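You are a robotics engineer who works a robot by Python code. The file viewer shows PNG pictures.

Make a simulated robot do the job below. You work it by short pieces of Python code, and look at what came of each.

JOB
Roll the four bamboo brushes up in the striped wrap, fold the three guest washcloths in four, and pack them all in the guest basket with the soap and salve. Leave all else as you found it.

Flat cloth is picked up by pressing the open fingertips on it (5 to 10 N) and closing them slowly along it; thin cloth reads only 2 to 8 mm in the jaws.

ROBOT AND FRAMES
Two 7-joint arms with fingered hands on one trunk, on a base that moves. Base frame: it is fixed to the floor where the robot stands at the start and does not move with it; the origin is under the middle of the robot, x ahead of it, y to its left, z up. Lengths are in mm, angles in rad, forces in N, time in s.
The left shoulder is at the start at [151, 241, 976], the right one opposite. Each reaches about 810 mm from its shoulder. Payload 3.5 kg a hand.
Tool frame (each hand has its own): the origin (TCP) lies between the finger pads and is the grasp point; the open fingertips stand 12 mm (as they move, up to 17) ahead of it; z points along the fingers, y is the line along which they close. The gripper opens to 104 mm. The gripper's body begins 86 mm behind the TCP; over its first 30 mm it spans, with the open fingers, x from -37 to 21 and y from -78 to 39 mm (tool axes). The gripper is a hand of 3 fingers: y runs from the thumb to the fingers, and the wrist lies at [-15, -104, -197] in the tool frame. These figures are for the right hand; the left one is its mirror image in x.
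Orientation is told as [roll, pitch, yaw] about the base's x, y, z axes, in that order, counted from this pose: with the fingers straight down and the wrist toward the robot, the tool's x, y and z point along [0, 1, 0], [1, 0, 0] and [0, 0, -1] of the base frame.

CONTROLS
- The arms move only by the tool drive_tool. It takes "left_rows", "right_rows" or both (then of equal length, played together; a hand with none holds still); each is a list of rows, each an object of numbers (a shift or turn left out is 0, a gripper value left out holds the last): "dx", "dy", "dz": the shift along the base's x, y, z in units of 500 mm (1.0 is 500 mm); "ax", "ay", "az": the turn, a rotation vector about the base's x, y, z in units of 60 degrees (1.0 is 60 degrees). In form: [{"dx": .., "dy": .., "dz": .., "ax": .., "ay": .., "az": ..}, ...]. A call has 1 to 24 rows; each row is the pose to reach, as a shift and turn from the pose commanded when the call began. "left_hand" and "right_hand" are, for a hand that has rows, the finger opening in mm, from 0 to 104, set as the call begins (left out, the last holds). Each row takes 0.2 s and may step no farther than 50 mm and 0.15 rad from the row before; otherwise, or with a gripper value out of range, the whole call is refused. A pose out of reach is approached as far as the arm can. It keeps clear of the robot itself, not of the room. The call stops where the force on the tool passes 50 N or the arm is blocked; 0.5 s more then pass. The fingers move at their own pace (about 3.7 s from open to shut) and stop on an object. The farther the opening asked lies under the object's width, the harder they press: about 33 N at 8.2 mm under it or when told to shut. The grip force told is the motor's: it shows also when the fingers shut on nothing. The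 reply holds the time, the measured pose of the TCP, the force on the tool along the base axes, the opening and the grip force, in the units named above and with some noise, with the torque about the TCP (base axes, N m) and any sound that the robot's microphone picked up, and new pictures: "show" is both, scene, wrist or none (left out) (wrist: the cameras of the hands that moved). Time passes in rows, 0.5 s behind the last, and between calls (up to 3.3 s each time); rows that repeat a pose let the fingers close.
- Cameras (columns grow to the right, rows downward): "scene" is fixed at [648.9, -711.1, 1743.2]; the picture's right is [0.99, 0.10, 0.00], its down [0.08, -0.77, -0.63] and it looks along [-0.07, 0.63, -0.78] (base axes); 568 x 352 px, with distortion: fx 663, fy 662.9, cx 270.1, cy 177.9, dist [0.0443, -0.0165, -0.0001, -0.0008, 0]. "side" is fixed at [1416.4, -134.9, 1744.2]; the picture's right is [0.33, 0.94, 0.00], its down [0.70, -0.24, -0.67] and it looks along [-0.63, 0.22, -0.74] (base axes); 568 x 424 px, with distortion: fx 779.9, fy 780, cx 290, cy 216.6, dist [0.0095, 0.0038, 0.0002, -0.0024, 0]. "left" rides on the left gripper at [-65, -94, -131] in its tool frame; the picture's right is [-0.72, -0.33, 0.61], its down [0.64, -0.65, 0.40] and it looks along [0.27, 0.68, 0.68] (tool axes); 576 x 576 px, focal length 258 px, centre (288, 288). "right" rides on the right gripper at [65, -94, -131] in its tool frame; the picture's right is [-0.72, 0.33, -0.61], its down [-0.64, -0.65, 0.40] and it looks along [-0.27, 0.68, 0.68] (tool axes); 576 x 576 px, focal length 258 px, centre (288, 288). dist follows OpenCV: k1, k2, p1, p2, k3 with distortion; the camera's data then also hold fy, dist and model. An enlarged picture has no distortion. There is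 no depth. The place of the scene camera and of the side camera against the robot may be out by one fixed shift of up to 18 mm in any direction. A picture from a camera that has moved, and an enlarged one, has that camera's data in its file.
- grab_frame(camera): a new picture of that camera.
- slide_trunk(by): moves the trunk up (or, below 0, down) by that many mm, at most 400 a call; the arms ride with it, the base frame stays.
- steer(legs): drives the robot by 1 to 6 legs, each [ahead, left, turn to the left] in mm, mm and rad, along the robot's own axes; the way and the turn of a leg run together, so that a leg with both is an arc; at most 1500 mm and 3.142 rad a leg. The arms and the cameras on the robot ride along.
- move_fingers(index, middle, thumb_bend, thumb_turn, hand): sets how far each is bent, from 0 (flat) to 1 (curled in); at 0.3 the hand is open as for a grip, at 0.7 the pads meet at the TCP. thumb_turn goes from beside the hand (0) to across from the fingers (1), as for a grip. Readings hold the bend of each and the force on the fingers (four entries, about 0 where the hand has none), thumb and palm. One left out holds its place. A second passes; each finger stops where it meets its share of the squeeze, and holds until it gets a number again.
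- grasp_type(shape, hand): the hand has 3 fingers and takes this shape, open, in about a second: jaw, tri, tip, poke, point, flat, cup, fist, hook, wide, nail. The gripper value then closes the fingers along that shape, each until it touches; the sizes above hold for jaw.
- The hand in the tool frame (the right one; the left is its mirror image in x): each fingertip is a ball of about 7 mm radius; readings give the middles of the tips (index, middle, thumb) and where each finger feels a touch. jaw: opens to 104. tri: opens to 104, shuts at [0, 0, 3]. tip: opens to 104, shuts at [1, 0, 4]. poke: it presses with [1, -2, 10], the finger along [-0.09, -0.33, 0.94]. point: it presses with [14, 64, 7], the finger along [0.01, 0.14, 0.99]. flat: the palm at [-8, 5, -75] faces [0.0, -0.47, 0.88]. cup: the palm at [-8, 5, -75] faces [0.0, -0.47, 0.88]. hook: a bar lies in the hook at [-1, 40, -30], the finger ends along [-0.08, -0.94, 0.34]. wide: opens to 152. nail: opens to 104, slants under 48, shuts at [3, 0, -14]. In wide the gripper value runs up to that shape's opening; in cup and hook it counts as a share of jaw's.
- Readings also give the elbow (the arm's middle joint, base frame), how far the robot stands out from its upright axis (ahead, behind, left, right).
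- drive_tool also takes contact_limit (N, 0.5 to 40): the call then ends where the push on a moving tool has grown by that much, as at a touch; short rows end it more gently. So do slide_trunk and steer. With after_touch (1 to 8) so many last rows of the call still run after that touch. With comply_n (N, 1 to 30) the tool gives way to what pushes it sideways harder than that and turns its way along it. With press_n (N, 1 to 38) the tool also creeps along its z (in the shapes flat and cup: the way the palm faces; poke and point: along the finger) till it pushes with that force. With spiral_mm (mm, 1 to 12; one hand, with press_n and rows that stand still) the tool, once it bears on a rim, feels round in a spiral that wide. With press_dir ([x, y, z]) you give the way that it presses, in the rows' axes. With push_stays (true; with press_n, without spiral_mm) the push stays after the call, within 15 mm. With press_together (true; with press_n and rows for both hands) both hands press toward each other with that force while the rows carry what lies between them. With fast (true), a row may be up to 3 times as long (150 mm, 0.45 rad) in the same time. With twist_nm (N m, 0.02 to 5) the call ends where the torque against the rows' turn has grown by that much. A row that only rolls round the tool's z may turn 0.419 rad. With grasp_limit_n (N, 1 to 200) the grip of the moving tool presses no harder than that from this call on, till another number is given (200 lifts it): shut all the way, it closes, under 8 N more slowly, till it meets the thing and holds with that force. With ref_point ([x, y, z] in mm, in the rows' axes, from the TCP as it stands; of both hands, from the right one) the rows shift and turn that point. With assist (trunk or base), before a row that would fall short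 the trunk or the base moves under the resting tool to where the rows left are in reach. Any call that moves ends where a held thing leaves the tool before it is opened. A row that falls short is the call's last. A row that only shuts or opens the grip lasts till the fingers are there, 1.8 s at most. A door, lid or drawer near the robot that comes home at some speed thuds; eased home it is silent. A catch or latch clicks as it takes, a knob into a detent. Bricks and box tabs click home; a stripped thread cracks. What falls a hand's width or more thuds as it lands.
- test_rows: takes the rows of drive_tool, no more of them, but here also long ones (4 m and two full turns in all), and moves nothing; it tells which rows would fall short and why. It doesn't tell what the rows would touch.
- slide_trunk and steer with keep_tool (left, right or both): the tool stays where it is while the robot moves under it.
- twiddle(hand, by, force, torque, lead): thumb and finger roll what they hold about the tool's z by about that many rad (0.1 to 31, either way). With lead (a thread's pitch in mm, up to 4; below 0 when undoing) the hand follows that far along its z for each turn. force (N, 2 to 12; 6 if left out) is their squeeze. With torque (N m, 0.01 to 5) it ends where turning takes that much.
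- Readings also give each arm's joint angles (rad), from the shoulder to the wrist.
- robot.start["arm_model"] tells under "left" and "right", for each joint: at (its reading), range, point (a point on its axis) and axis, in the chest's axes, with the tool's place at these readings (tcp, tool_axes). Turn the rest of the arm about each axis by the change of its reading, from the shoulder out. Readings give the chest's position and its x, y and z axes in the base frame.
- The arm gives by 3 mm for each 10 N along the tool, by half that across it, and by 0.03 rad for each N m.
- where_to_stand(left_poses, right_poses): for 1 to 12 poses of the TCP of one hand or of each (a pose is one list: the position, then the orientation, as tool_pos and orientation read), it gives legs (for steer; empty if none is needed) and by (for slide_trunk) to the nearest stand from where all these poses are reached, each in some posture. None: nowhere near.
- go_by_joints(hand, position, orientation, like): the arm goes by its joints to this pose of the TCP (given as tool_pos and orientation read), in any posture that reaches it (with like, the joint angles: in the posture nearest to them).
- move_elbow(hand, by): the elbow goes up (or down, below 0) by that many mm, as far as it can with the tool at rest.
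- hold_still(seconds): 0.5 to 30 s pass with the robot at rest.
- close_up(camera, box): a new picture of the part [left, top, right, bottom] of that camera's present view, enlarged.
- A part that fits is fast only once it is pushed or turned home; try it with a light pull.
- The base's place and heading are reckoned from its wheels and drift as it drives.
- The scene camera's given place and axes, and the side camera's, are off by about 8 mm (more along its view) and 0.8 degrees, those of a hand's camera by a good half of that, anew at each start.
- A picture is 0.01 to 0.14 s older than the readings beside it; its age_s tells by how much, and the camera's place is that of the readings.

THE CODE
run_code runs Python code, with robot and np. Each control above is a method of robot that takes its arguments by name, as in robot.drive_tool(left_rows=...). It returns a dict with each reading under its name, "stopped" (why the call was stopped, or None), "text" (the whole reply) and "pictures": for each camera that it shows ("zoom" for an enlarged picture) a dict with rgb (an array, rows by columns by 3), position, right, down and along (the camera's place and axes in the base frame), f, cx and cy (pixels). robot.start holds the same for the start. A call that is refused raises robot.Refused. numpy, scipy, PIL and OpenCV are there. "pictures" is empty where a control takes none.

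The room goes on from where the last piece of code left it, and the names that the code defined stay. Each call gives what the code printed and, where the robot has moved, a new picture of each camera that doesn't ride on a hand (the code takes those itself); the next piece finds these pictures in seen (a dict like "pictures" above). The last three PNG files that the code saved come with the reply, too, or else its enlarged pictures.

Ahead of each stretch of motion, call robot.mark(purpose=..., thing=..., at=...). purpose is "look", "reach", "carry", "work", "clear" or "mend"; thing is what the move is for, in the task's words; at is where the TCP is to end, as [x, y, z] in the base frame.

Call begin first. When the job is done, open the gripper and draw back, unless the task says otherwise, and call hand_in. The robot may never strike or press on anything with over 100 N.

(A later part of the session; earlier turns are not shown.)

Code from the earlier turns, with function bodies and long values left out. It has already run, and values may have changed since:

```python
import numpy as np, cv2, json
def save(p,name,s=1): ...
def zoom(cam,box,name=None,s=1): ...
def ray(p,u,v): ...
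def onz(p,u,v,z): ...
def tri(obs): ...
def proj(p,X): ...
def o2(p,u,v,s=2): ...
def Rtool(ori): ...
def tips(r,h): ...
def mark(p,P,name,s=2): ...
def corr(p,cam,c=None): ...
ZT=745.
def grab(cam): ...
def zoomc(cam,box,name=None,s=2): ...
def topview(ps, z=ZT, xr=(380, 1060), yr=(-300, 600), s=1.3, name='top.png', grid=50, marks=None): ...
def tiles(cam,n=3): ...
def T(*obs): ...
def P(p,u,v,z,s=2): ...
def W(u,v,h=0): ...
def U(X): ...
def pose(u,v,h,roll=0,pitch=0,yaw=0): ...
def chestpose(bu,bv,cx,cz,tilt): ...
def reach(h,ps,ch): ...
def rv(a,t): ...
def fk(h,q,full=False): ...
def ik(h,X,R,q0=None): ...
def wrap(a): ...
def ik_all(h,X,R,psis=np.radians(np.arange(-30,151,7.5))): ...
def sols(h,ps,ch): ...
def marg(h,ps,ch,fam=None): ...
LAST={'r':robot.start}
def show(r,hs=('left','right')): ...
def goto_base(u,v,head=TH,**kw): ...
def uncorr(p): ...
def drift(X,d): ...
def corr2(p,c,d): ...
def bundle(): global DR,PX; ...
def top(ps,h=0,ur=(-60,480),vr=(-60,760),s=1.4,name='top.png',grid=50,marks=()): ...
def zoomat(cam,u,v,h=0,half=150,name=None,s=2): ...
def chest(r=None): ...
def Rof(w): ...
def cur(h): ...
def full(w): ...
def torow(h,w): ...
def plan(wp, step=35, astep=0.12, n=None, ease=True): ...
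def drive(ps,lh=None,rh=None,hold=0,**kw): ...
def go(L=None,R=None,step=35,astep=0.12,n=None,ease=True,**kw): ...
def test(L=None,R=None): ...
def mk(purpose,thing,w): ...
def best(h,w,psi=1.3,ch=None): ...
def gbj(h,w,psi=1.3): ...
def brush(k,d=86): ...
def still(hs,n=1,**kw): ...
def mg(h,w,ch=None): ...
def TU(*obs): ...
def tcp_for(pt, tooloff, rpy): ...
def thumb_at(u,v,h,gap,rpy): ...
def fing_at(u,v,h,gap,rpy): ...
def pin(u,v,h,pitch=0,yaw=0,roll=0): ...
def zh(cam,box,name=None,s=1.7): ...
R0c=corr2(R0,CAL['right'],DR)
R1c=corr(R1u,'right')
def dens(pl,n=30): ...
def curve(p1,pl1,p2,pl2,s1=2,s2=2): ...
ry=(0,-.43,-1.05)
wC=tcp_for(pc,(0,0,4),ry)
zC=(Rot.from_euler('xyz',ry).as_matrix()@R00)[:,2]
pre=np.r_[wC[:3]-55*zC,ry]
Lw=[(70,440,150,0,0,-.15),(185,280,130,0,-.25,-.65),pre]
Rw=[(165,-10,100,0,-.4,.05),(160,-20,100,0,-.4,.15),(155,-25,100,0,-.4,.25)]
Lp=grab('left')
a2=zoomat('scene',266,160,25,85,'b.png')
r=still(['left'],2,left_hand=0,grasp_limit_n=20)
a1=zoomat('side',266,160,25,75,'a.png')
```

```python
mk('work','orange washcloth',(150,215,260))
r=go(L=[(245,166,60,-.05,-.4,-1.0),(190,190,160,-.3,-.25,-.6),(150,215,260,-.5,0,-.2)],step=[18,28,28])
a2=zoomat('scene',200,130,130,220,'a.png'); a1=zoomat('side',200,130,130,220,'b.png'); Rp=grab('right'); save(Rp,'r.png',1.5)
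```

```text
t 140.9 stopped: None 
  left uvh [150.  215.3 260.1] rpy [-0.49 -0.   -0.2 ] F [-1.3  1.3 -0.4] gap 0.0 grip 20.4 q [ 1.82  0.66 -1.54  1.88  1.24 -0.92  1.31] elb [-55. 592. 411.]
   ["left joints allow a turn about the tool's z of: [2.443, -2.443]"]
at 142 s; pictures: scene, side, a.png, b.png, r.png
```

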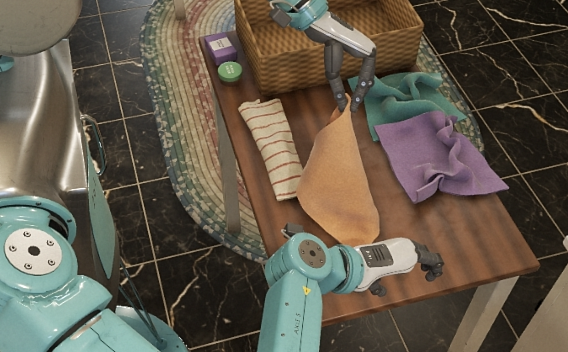

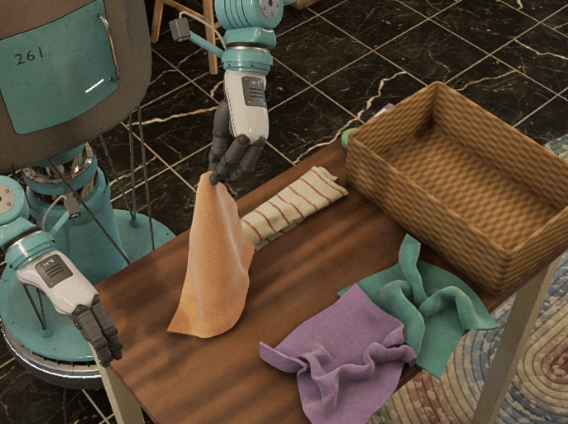

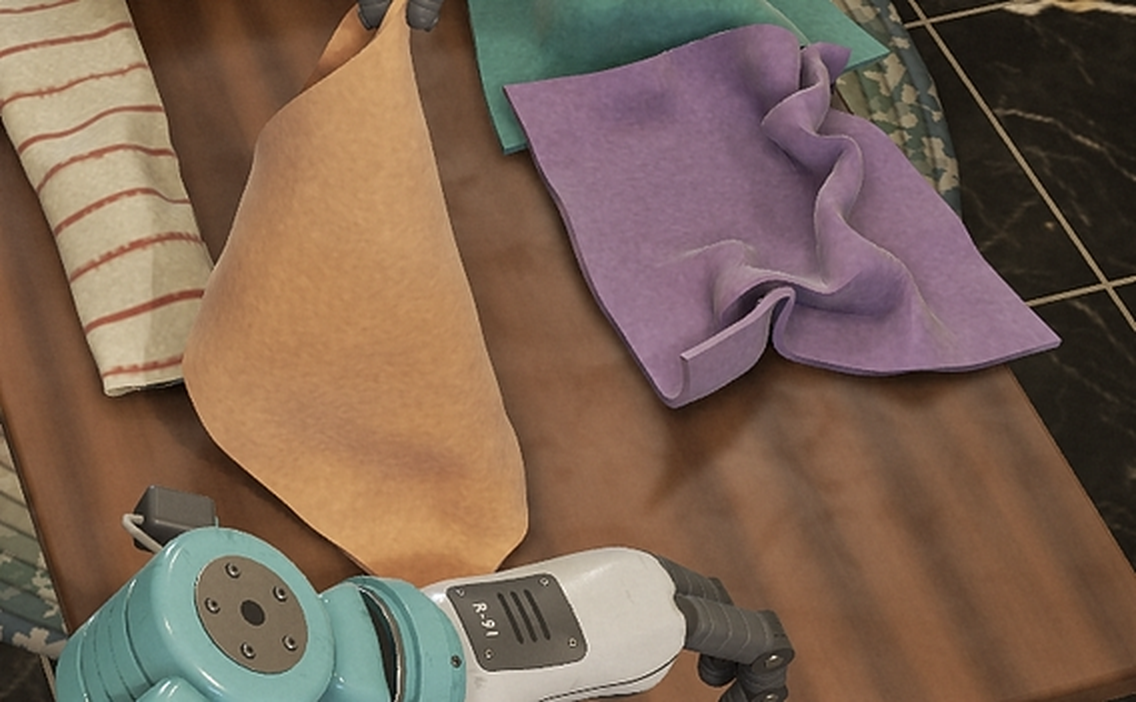

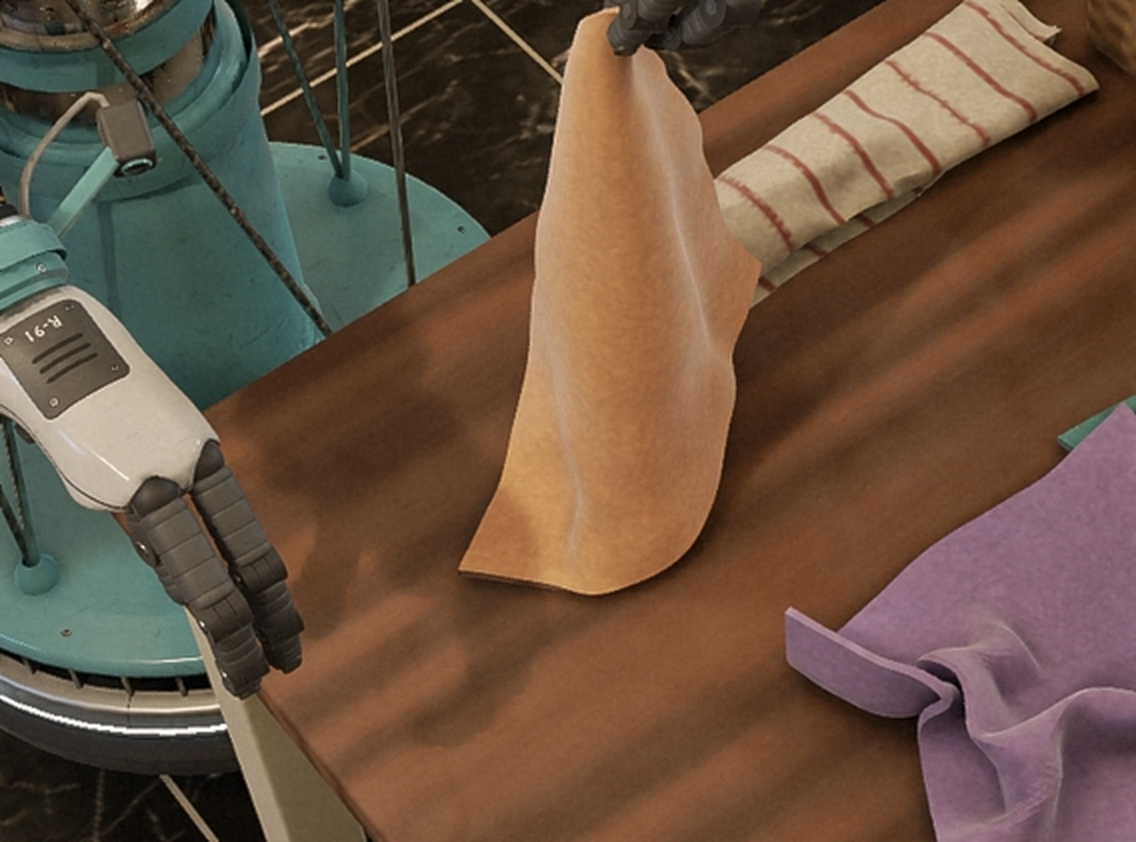

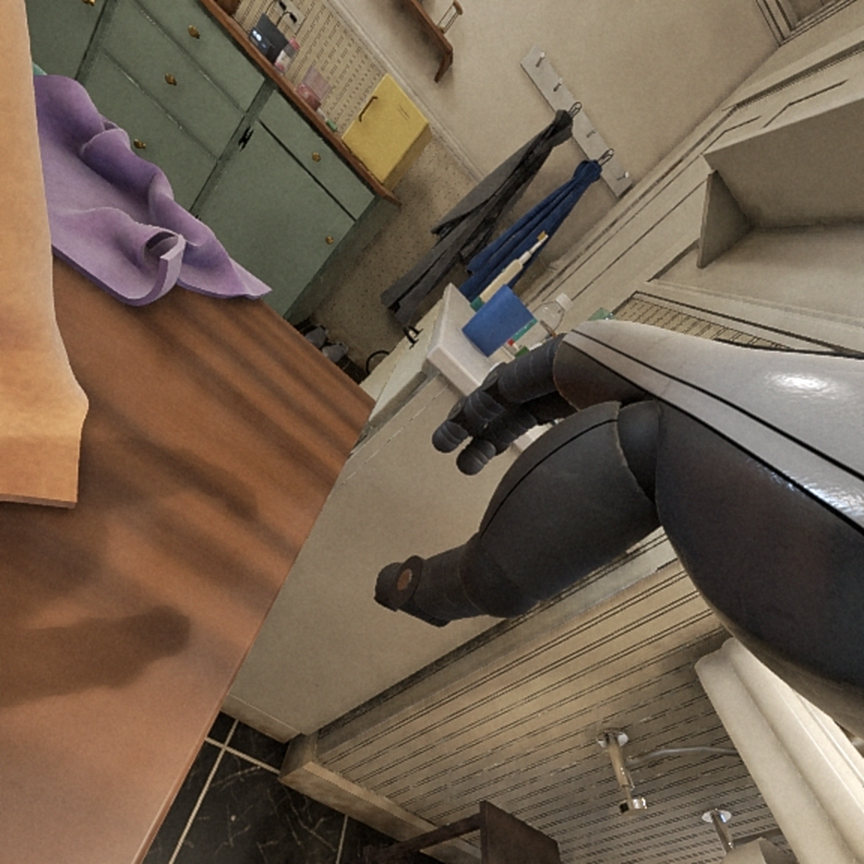

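```python
Lp=grab('left'); save(Lp,'l.png',1.7)
a2=zoomat('scene',150,200,150,170,'a.png'); a1=zoomat('side',150,215,140,130,'b.png')
```

```text
at 144 s; pictures: l.png, a.png, b.png
```

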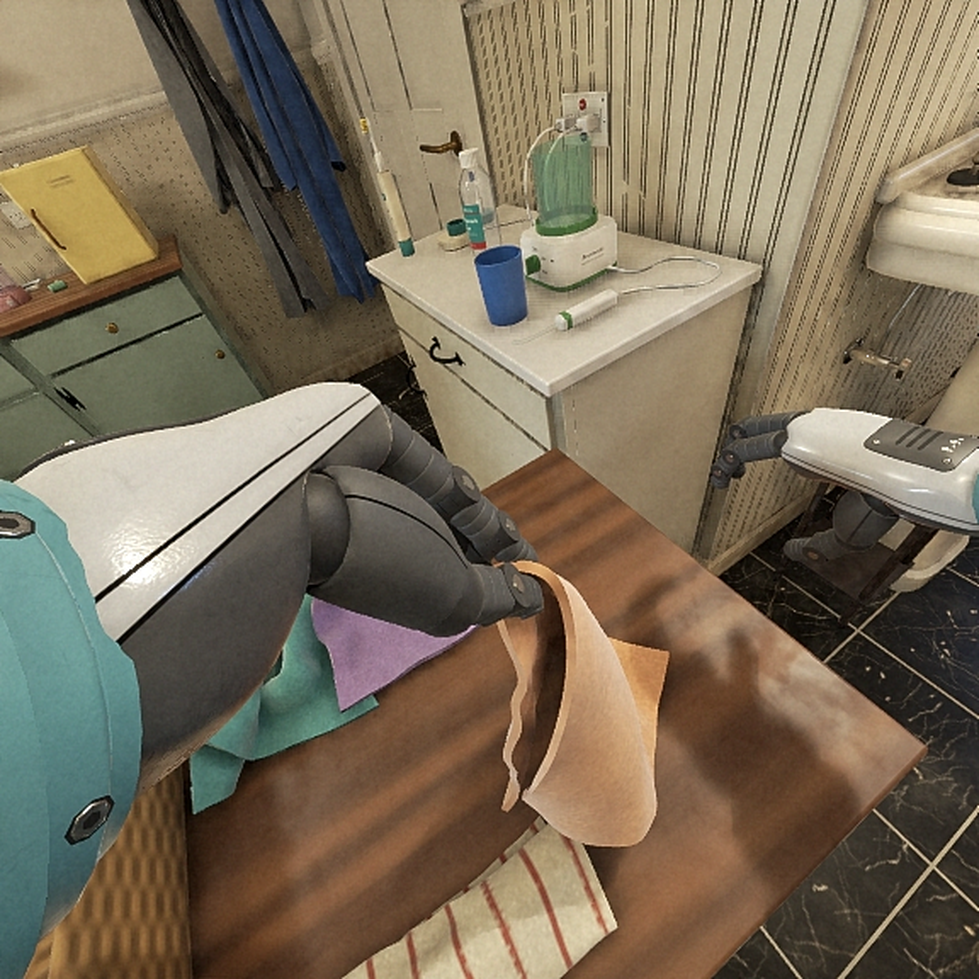

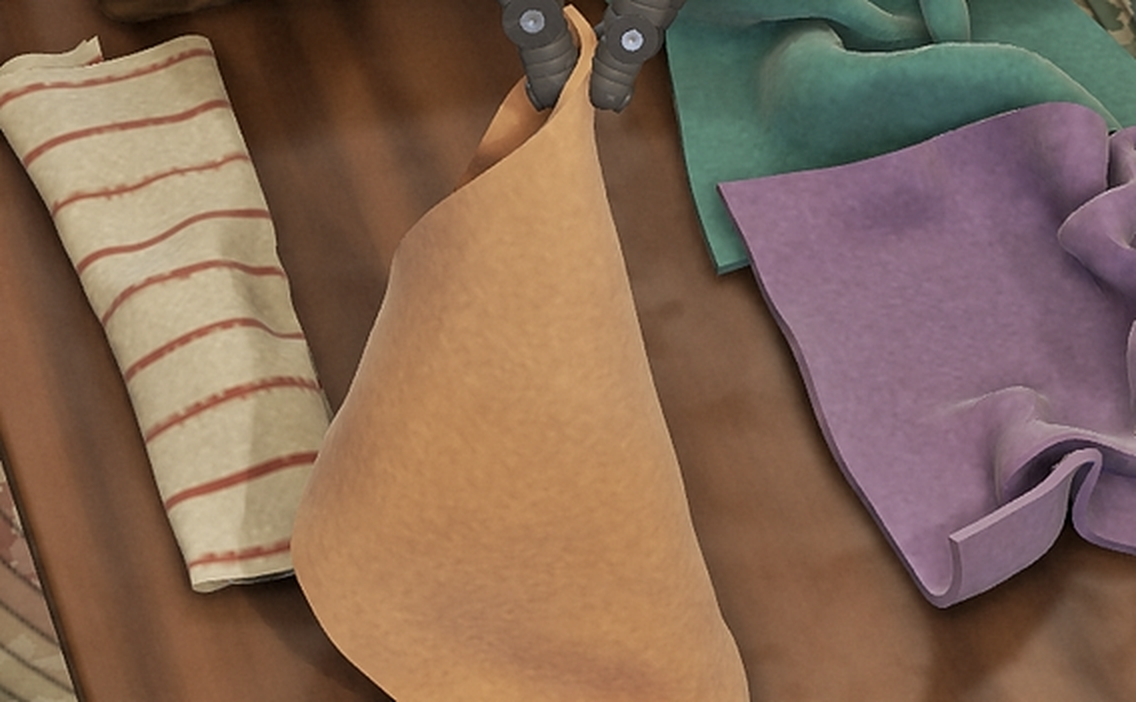

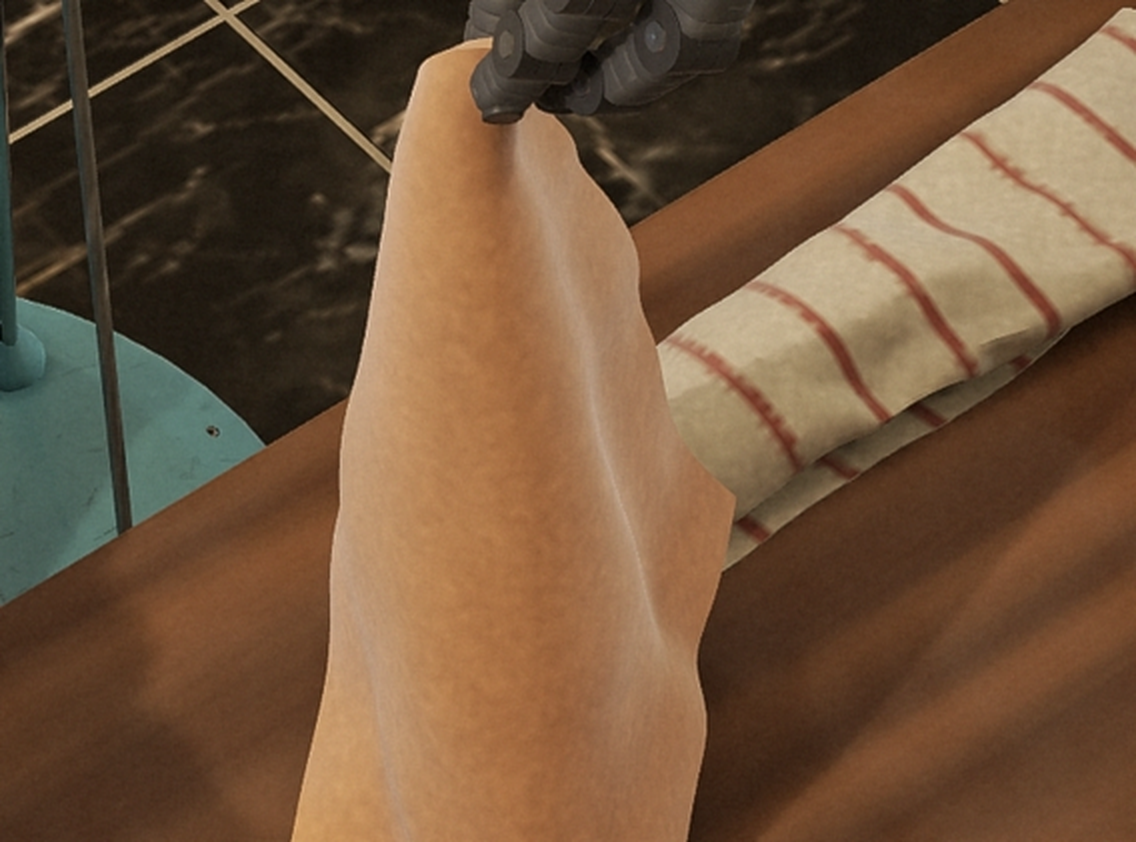

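```python
zl=zh('left',[260,320,420,510],'l.png',1.7)
print('A',TU((a1,735,497),(Lp,505,812,1.7)))
pin0=np.array(tips(LAST['r'],'left')).mean(0); A_=W(*TU((a1,735,497),(Lp,505,812,1.7))[0]); print('pinch',U(pin0),np.linalg.norm(A_-pin0))
for h in (20,30,40,50,60): X=P(Lp,522,797,ZT+h,1.7); print(h,U(X),np.linalg.norm(X-pin0))
print('B',U(P(Lp,668,652,ZT+3,1.7)))
print('vanity',TU((R0c,421,140,1.5),(R1c,418,397,1.5),(Lp,548,388,1.7)))
```

```text
A (array([127. , 276.6,  45.6]), [0.6, 0.6])
pinch [148.32 215.19 255.87] 220.09266181993473
20 [132.3  262.85  20.  ] 241.17263419859648
30 [130.41 262.33  30.  ] 231.435346544344
40 [128.51 261.82  40.  ] 221.73883605552072
50 [126.62 261.3   50.  ] 212.08869569536128
60 [124.72 260.79  60.  ] 202.49155515627797
B [153.26  95.36   3.  ]
vanity (array([466. , -10.5,  68.6]), [2.7, 4.4, 4.0])
at 144 s; pictures: l.png
```

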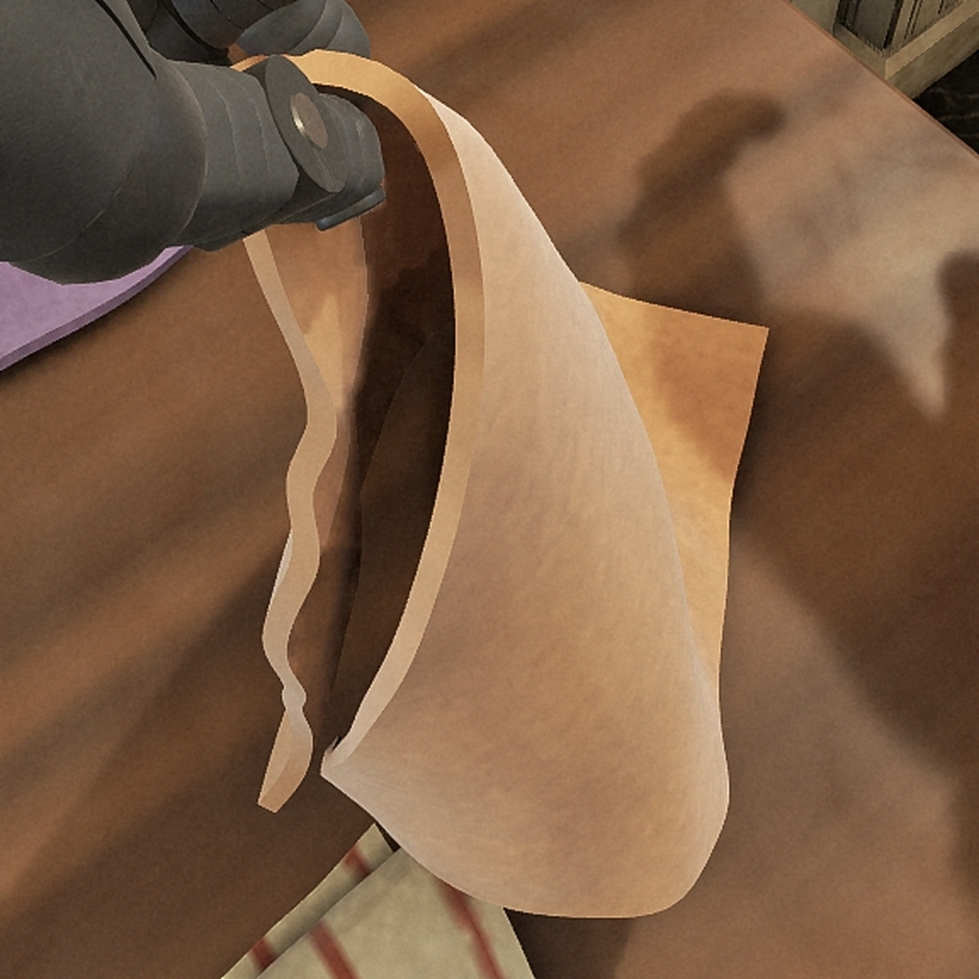

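```python
for w in [(170,230,345,0,0,.5),(170,230,345,0,0,.9),(170,230,345,0,0,1.2),(170,280,345,0,0,1.2),(150,230,345,0,.3,1.0),(170,230,345,-.3,0,1.0)]: print(w,mg('left',w))
for w in [(130,180,130,1.3,0,-.8),(130,180,130,1.0,0,-.8),(130,180,130,1.3,0,-.4),(130,180,130,.8,0,-1.2),(130,180,130,1.3,0,-1.2),(130,180,130,1.3,0,-1.57)]: print(w,mg('right',w))
```

```text
(170, 230, 345, 0, 0, 0.5) (0.27, 112, array([ 2.19,  0.17, -1.65,  1.45,  1.35, -1.73,  1.71]))
(170, 230, 345, 0, 0, 0.9) (0.29, 135, array([ 2.37, -0.03, -1.97,  1.22,  1.7 , -1.72,  1.97]))
(170, 230, 345, 0, 0, 1.2) (0.06, 128, array([ 2.25, -0.12, -1.87,  0.99,  1.64, -1.95,  2.13]))
(170, 280, 345, 0, 0, 1.2) (0.26, 142, array([ 2.42, -0.02, -2.14,  1.19,  1.87, -1.75,  2.13]))
(150, 230, 345, 0, 0.3, 1.0) (0.24, 120, array([ 2.27,  0.1 , -1.79,  1.21,  1.8 , -1.77,  2.02]))
(170, 230, 345, -0.3, 0, 1.0) (0.25, 120, array([ 2.25,  0.14, -1.75,  1.53,  1.41, -1.76,  2.38]))
(130, 180, 130, 1.3, 0, -0.8) (0.28, 53, array([ 0.67,  0.41, -1.24,  2.  , -0.69, -1.27,  2.72]))
(130, 180, 130, 1.0, 0, -0.8) (0.28, 75, array([ 1.12,  0.41, -1.55,  2.06, -0.18, -1.61,  2.72]))
(130, 180, 130, 1.3, 0, -0.4) (0.26, 68, array([ 0.8 ,  0.66, -1.27,  2.  , -0.48, -0.75,  2.74]))
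(130, 180, 130, 0.8, 0, -1.2) (0.25, 128, array([ 1.89, -0.08, -2.16,  1.82,  0.89, -1.71, -2.76]))
(130, 180, 130, 1.3, 0, -1.2) (0.29, 38, array([ 0.59,  0.09, -1.19,  1.79, -0.94, -1.63,  2.71]))
(130, 180, 130, 1.3, 0, -1.57) (0.11, 30, array([ 0.62, -0.18, -1.14,  1.45, -1.09, -1.89,  2.81]))
at 144 s; pictures: none, as the robot has not moved
```

```python
print(cur('left'),cur('right'))
s=grab('scene');d=grab('side')
save(s,'s.png',2);save(d,'d.png',2)
```

```text
[150.   215.31 260.1   -0.49  -0.    -0.2 ] [170.3  -10.25 100.1   -0.01  -0.4    0.01]
at 144 s; pictures: s.png, d.png
```

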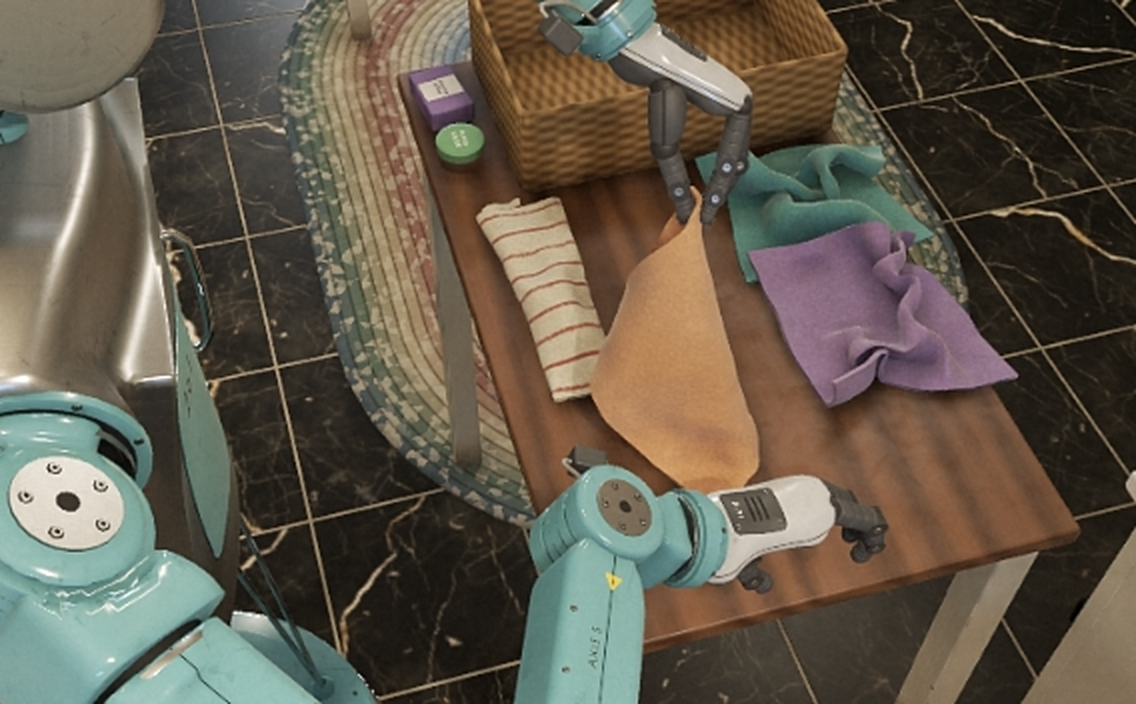

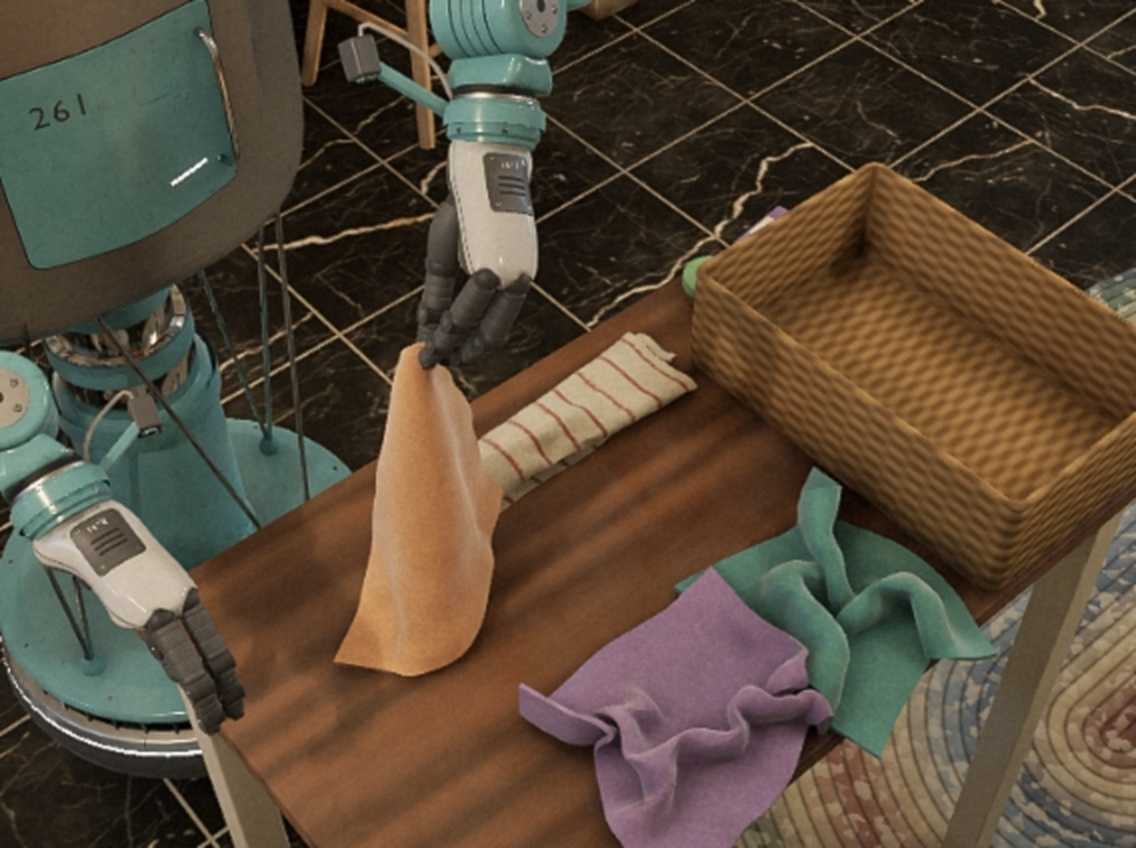

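```python
for pos in [(170,230,345),(200,200,345),(230,180,345),(150,160,345)]:
  for roll in (0,0.25,0.5):
    for pitch in (0,0.3):
      print(pos,roll,pitch,[ (yaw,(lambda m: m and m[0])(mg('left',pos+(roll,pitch,yaw)))) for yaw in (0,0.4,0.8,1.2)])
l=grab('left');r_=grab('right')
save(l,'l.png',1.6);save(r_,'r.png',1.6)
```

```text
(170, 230, 345) 0 0 [(0, 0.25), (0.4, 0.25), (0.8, 0.27), (1.2, 0.06)]
(170, 230, 345) 0 0.3 [(0, 0.29), (0.4, 0.31), (0.8, 0.24), (1.2, 0.11)]
(170, 230, 345) 0.25 0 [(0, 0.29), (0.4, 0.3), (0.8, 0.02), (1.2, None)]
(170, 230, 345) 0.25 0.3 [(0, 0.26), (0.4, 0.06), (0.8, 0.04), (1.2, 0.02)]
(170, 230, 345) 0.5 0 [(0, 0.26), (0.4, 0.06), (0.8, None), (1.2, None)]
(170, 230, 345) 0.5 0.3 [(0, 0.05), (0.4, 0.03), (0.8, None), (1.2, None)]
(200, 200, 345) 0 0 [(0, 0.24), (0.4, 0.29), (0.8, 0.03), (1.2, 0.0)]
(200, 200, 345) 0 0.3 [(0, 0.21), (0.4, 0.09), (0.8, 0.04), (1.2, 0.03)]
(200, 200, 345) 0.25 0 [(0, 0.09), (0.4, 0.04), (0.8, None), (1.2, None)]
(200, 200, 345) 0.25 0.3 [(0, 0.11), (0.4, 0.01), (0.8, None), (1.2, None)]
(200, 200, 345) 0.5 0 [(0, 0.03), (0.4, None), (0.8, None), (1.2, None)]
(200, 200, 345) 0.5 0.3 [(0, 0.02), (0.4, None), (0.8, None), (1.2, None)]
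(230, 180, 345) 0 0 [(0, 0.33), (0.4, 0.15), (0.8, 0.06), (1.2, None)]
(230, 180, 345) 0 0.3 [(0, 0.2), (0.4, 0.1), (0.8, None), (1.2, None)]
(230, 180, 345) 0.25 0 [(0, 0.21), (0.4, 0.01), (0.8, None), (1.2, None)]
(230, 180, 345) 0.25 0.3 [(0, None), (0.4, None), (0.8, None), (1.2, None)]
(230, 180, 345) 0.5 0 [(0, 0.08), (0.4, None), (0.8, None), (1.2, None)]
(230, 180, 345) 0.5 0.3 [(0, None), (0.4, None), (0.8, None), (1.2, None)]
(150, 160, 345) 0 0 [(0, 0.25), (0.4, 0.26), (0.8, 0.19), (1.2, 0.02)]
(150, 160, 345) 0 0.3 [(0, 0.25), (0.4, 0.25), (0.8, 0.05), (1.2, 0.0)]
(150, 160, 345) 0.25 0 [(0, 0.3), (0.4, 0.16), (0.8, None), (1.2, None)]
(150, 160, 345) 0.25 0.3 [(0, 0.04), (0.4, 0.04), (0.8, None), (1.2, None)]
(150, 160, 345) 0.5 0 [(0, 0.2), (0.4, None), (0.8, None), (1.2, None)]
(150, 160, 345) 0.5 0.3 [(0, 0.0), (0.4, None), (0.8, None), (1.2, None)]
at 144 s; pictures: l.png, r.png
```

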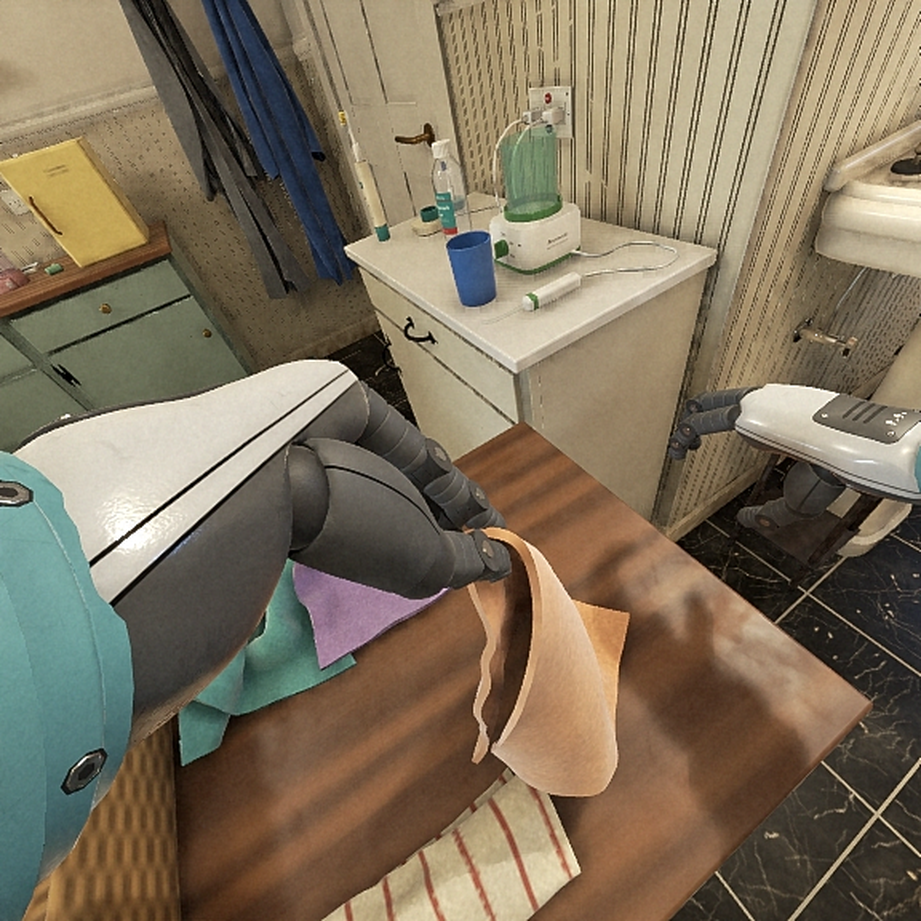

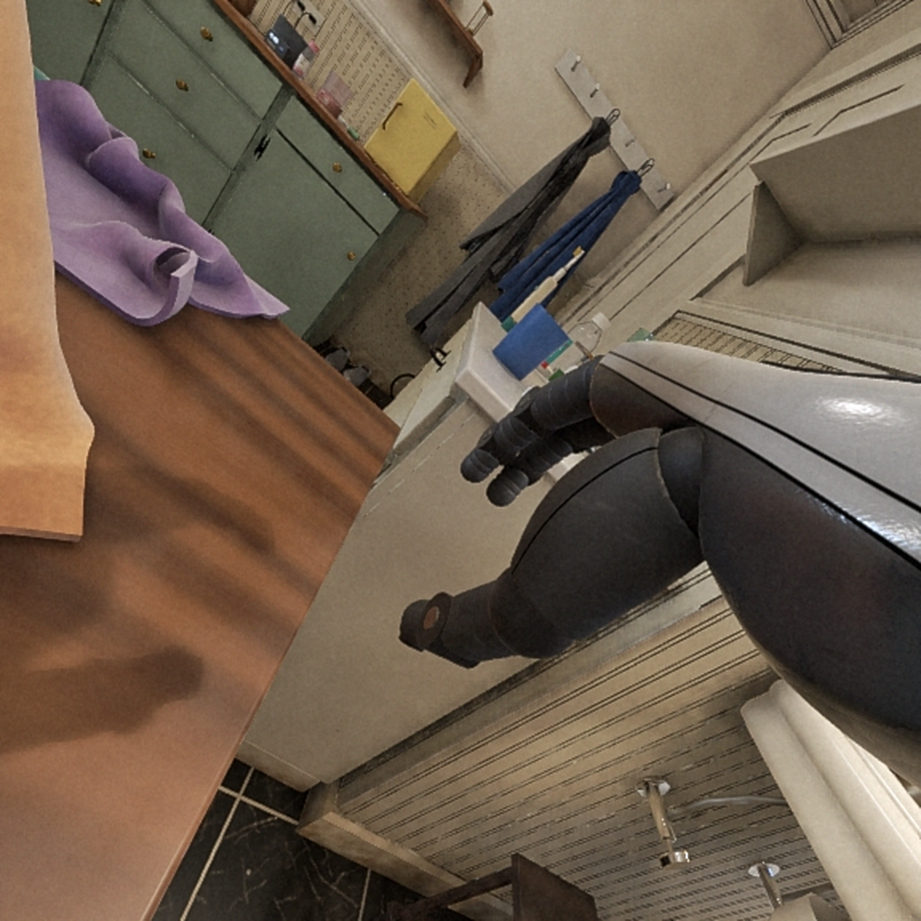

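```python
for pos in [(170,260,345),(170,300,345),(130,260,345),(170,260,320)]:
  for roll in (0.25,0.45):
    for pitch in (0,):
      print(pos,roll,pitch,[ (yaw,(lambda m: m and m[0])(mg('left',pos+(roll,pitch,yaw)))) for yaw in (0.2,0.4,0.6,0.8)])
for pos in [(170,200,120),(170,260,120),(130,230,120)]:
  for roll in (0.8,1.1,1.4):
      print('R',pos,roll,[ (yaw,(lambda m: m and m[0])(mg('right',pos+(roll,0,yaw)))) for yaw in (-0.8,-0.4,0,0.4)])
```

```text
(170, 260, 345) 0.25 0 [(0.2, 0.28), (0.4, 0.25), (0.6, 0.29), (0.8, 0.25)]
(170, 260, 345) 0.45 0 [(0.2, 0.29), (0.4, 0.25), (0.6, 0.01), (0.8, 0.02)]
(170, 300, 345) 0.25 0 [(0.2, 0.32), (0.4, 0.29), (0.6, 0.26), (0.8, 0.3)]
(170, 300, 345) 0.45 0 [(0.2, 0.24), (0.4, 0.3), (0.6, 0.25), (0.8, 0.01)]
(130, 260, 345) 0.25 0 [(0.2, 0.3), (0.4, 0.28), (0.6, 0.26), (0.8, 0.24)]
(130, 260, 345) 0.45 0 [(0.2, 0.32), (0.4, 0.29), (0.6, 0.25), (0.8, 0.13)]
(170, 260, 320) 0.25 0 [(0.2, 0.3), (0.4, 0.28), (0.6, 0.25), (0.8, 0.29)]
(170, 260, 320) 0.45 0 [(0.2, 0.32), (0.4, 0.28), (0.6, 0.24), (0.8, 0.01)]
R (170, 200, 120) 0.8 [(-0.8, 0.41), (-0.4, 0.62), (0, 0.75), (0.4, 0.93)]
R (170, 200, 120) 1.1 [(-0.8, 0.3), (-0.4, 0.43), (0, 0.83), (0.4, 0.66)]
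R (170, 200, 120) 1.4 [(-0.8, 0.33), (-0.4, 0.31), (0, 0.86), (0.4, 0.27)]
R (170, 260, 120) 0.8 [(-0.8, 0.39), (-0.4, 0.7), (0, 0.81), (0.4, 0.77)]
R (170, 260, 120) 1.1 [(-0.8, 0.26), (-0.4, 0.39), (0, 0.87), (0.4, 0.75)]
R (170, 260, 120) 1.4 [(-0.8, 0.33), (-0.4, 0.24), (0, 0.29), (0.4, 0.25)]
R (130, 230, 120) 0.8 [(-0.8, 0.28), (-0.4, 0.54), (0, 0.63), (0.4, 0.88)]
R (130, 230, 120) 1.1 [(-0.8, 0.26), (-0.4, 0.38), (0, 0.69), (0.4, 0.92)]
R (130, 230, 120) 1.4 [(-0.8, 0.24), (-0.4, 0.26), (0, 0.29), (0.4, 0.34)]
at 144 s; pictures: none, as the robot has not moved
```

```python
test(L=[(170,250,345,-0.1,0,0.1),(175,262,345,0.38,0,0.45)],R=[(150,20,110,0.5,-0.2,-0.1),(140,60,120,1.0,0,-0.2)])
mk('work','orange guest washcloth',(175,262,345))
r=go(L=[(165,240,335,-0.2,0,0.0),(175,262,345,0.38,0,0.45)],R=[(160,10,110,0.4,-0.25,-0.05),(140,50,125,1.0,0,-0.2)],step=30,astep=0.11,rh=50)
l=grab('left');r_=grab('right')
save(l,'l.png',1.6);save(r_,'r.png',1.6)
```

```text
every row is in reach
left fingertips at the last pose, as now bent (base frame): [[696.0, 72.0, 1084.0], [682.0, 80.0, 1090.0], [683.0, 66.0, 1086.0]]
right fingertips at the last pose, as now bent (base frame): [[766.0, -116.0, 868.0], [768.0, -125.0, 854.0], [693.0, -133.0, 864.0]]
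t 146.5 stopped: None 
  left uvh [174.2 261.6 345.6] rpy [ 0.38 -0.    0.45] F [ 1.2 -1.4 -0.5] gap 0.0 grip 20.2 q [ 2.21  0.01 -1.77  1.19  1.38 -1.88  1.35] elb [-35. 404. 520.]
  right uvh [139.6  49.9 125.4] rpy [ 1.   0.  -0.2] F [ 0.3 -1.  -1.9] gap 50.6 grip 0.1 q [ 0.9   1.05 -1.15  2.01  0.42 -0.4   1.92] elb [-185. -300.  272.]
   ["left joints allow a turn about the tool's z of: [2.094, -0.698]", "right joints allow a turn about the tool's z of: [2.443, -6.283]"]
at 147 s; pictures: scene, side, l.png, r.png
```

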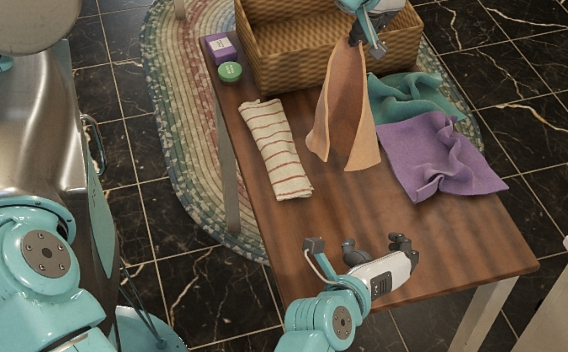

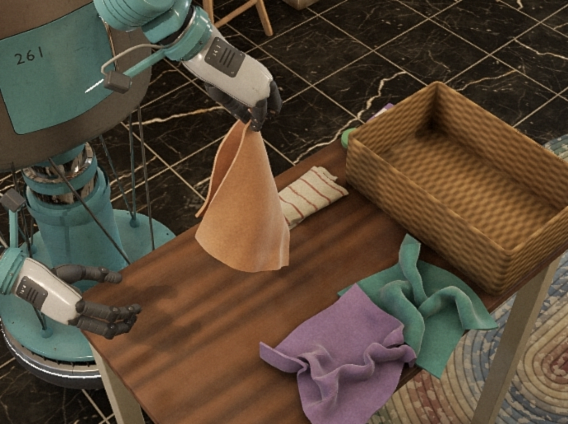

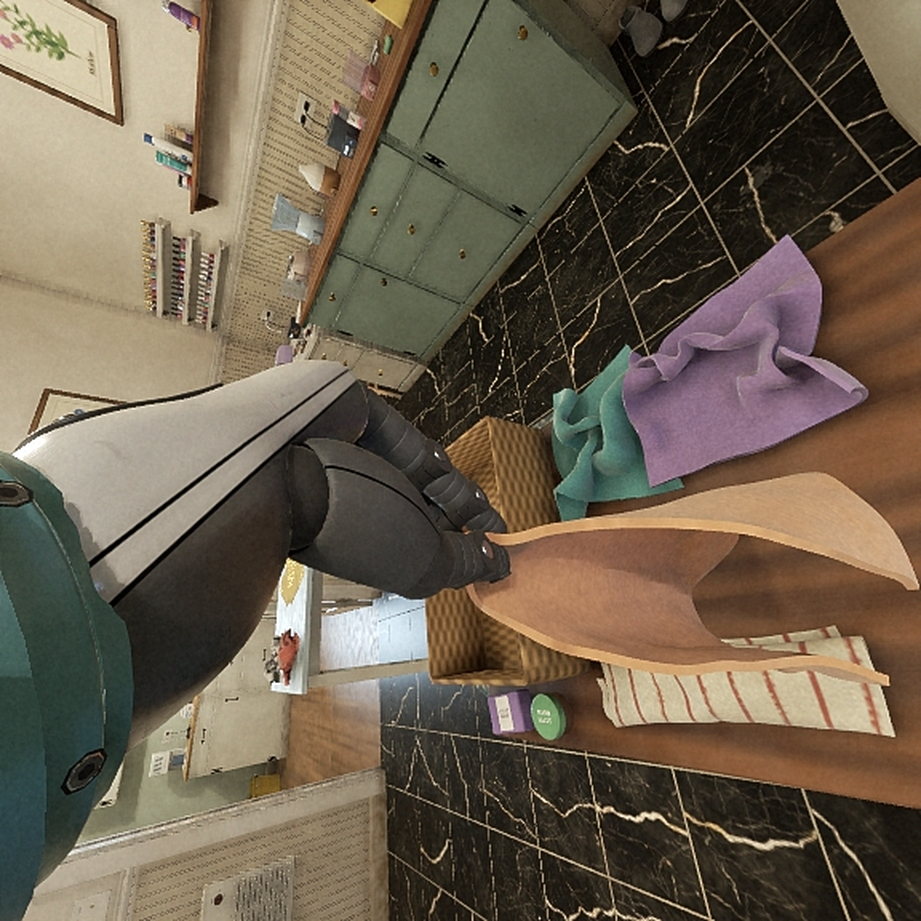

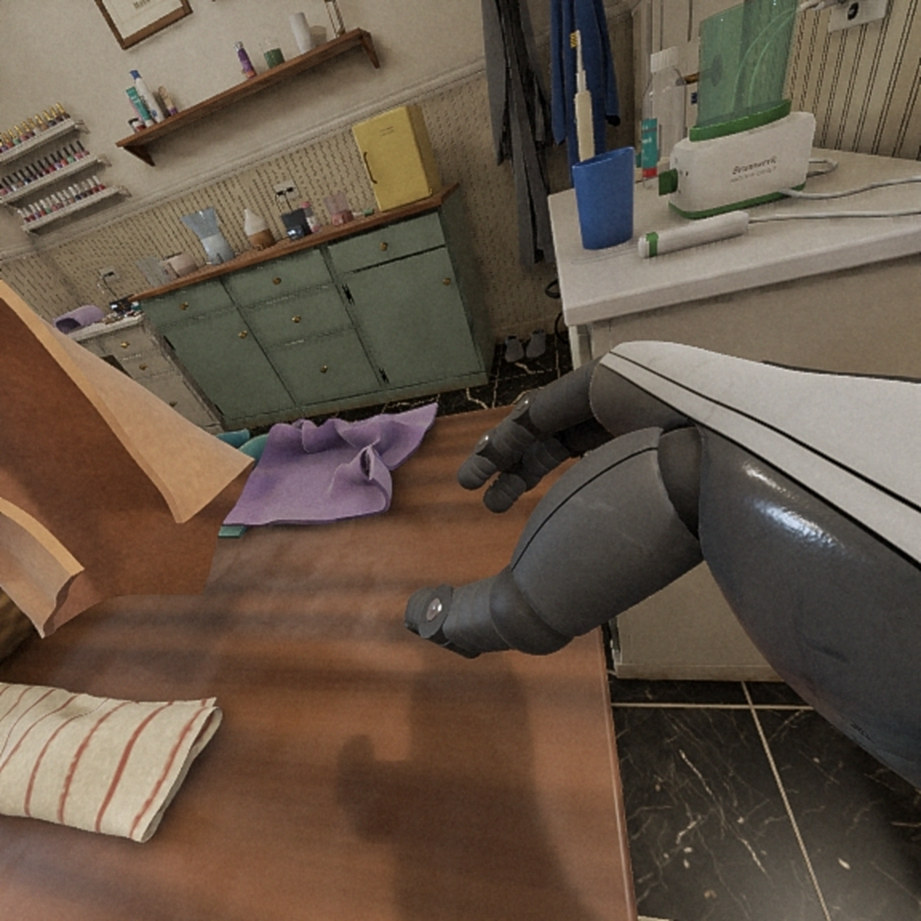

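```python
zs=zoomat('scene',150,210,150,130,'zs.png')
zr=zh('right',[0,190,220,410],'zr.png')
zl=zh('left',[376,256,576,456],'zl.png')
zd=zoomat('side',150,210,150,130)
print(zs['rgb'].shape,zr['rgb'].shape,zl['rgb'].shape)
```

```text
(351, 568, 3) (576, 576, 3) (576, 576, 3)
at 152 s; pictures: zs.png, zr.png, zl.png
```

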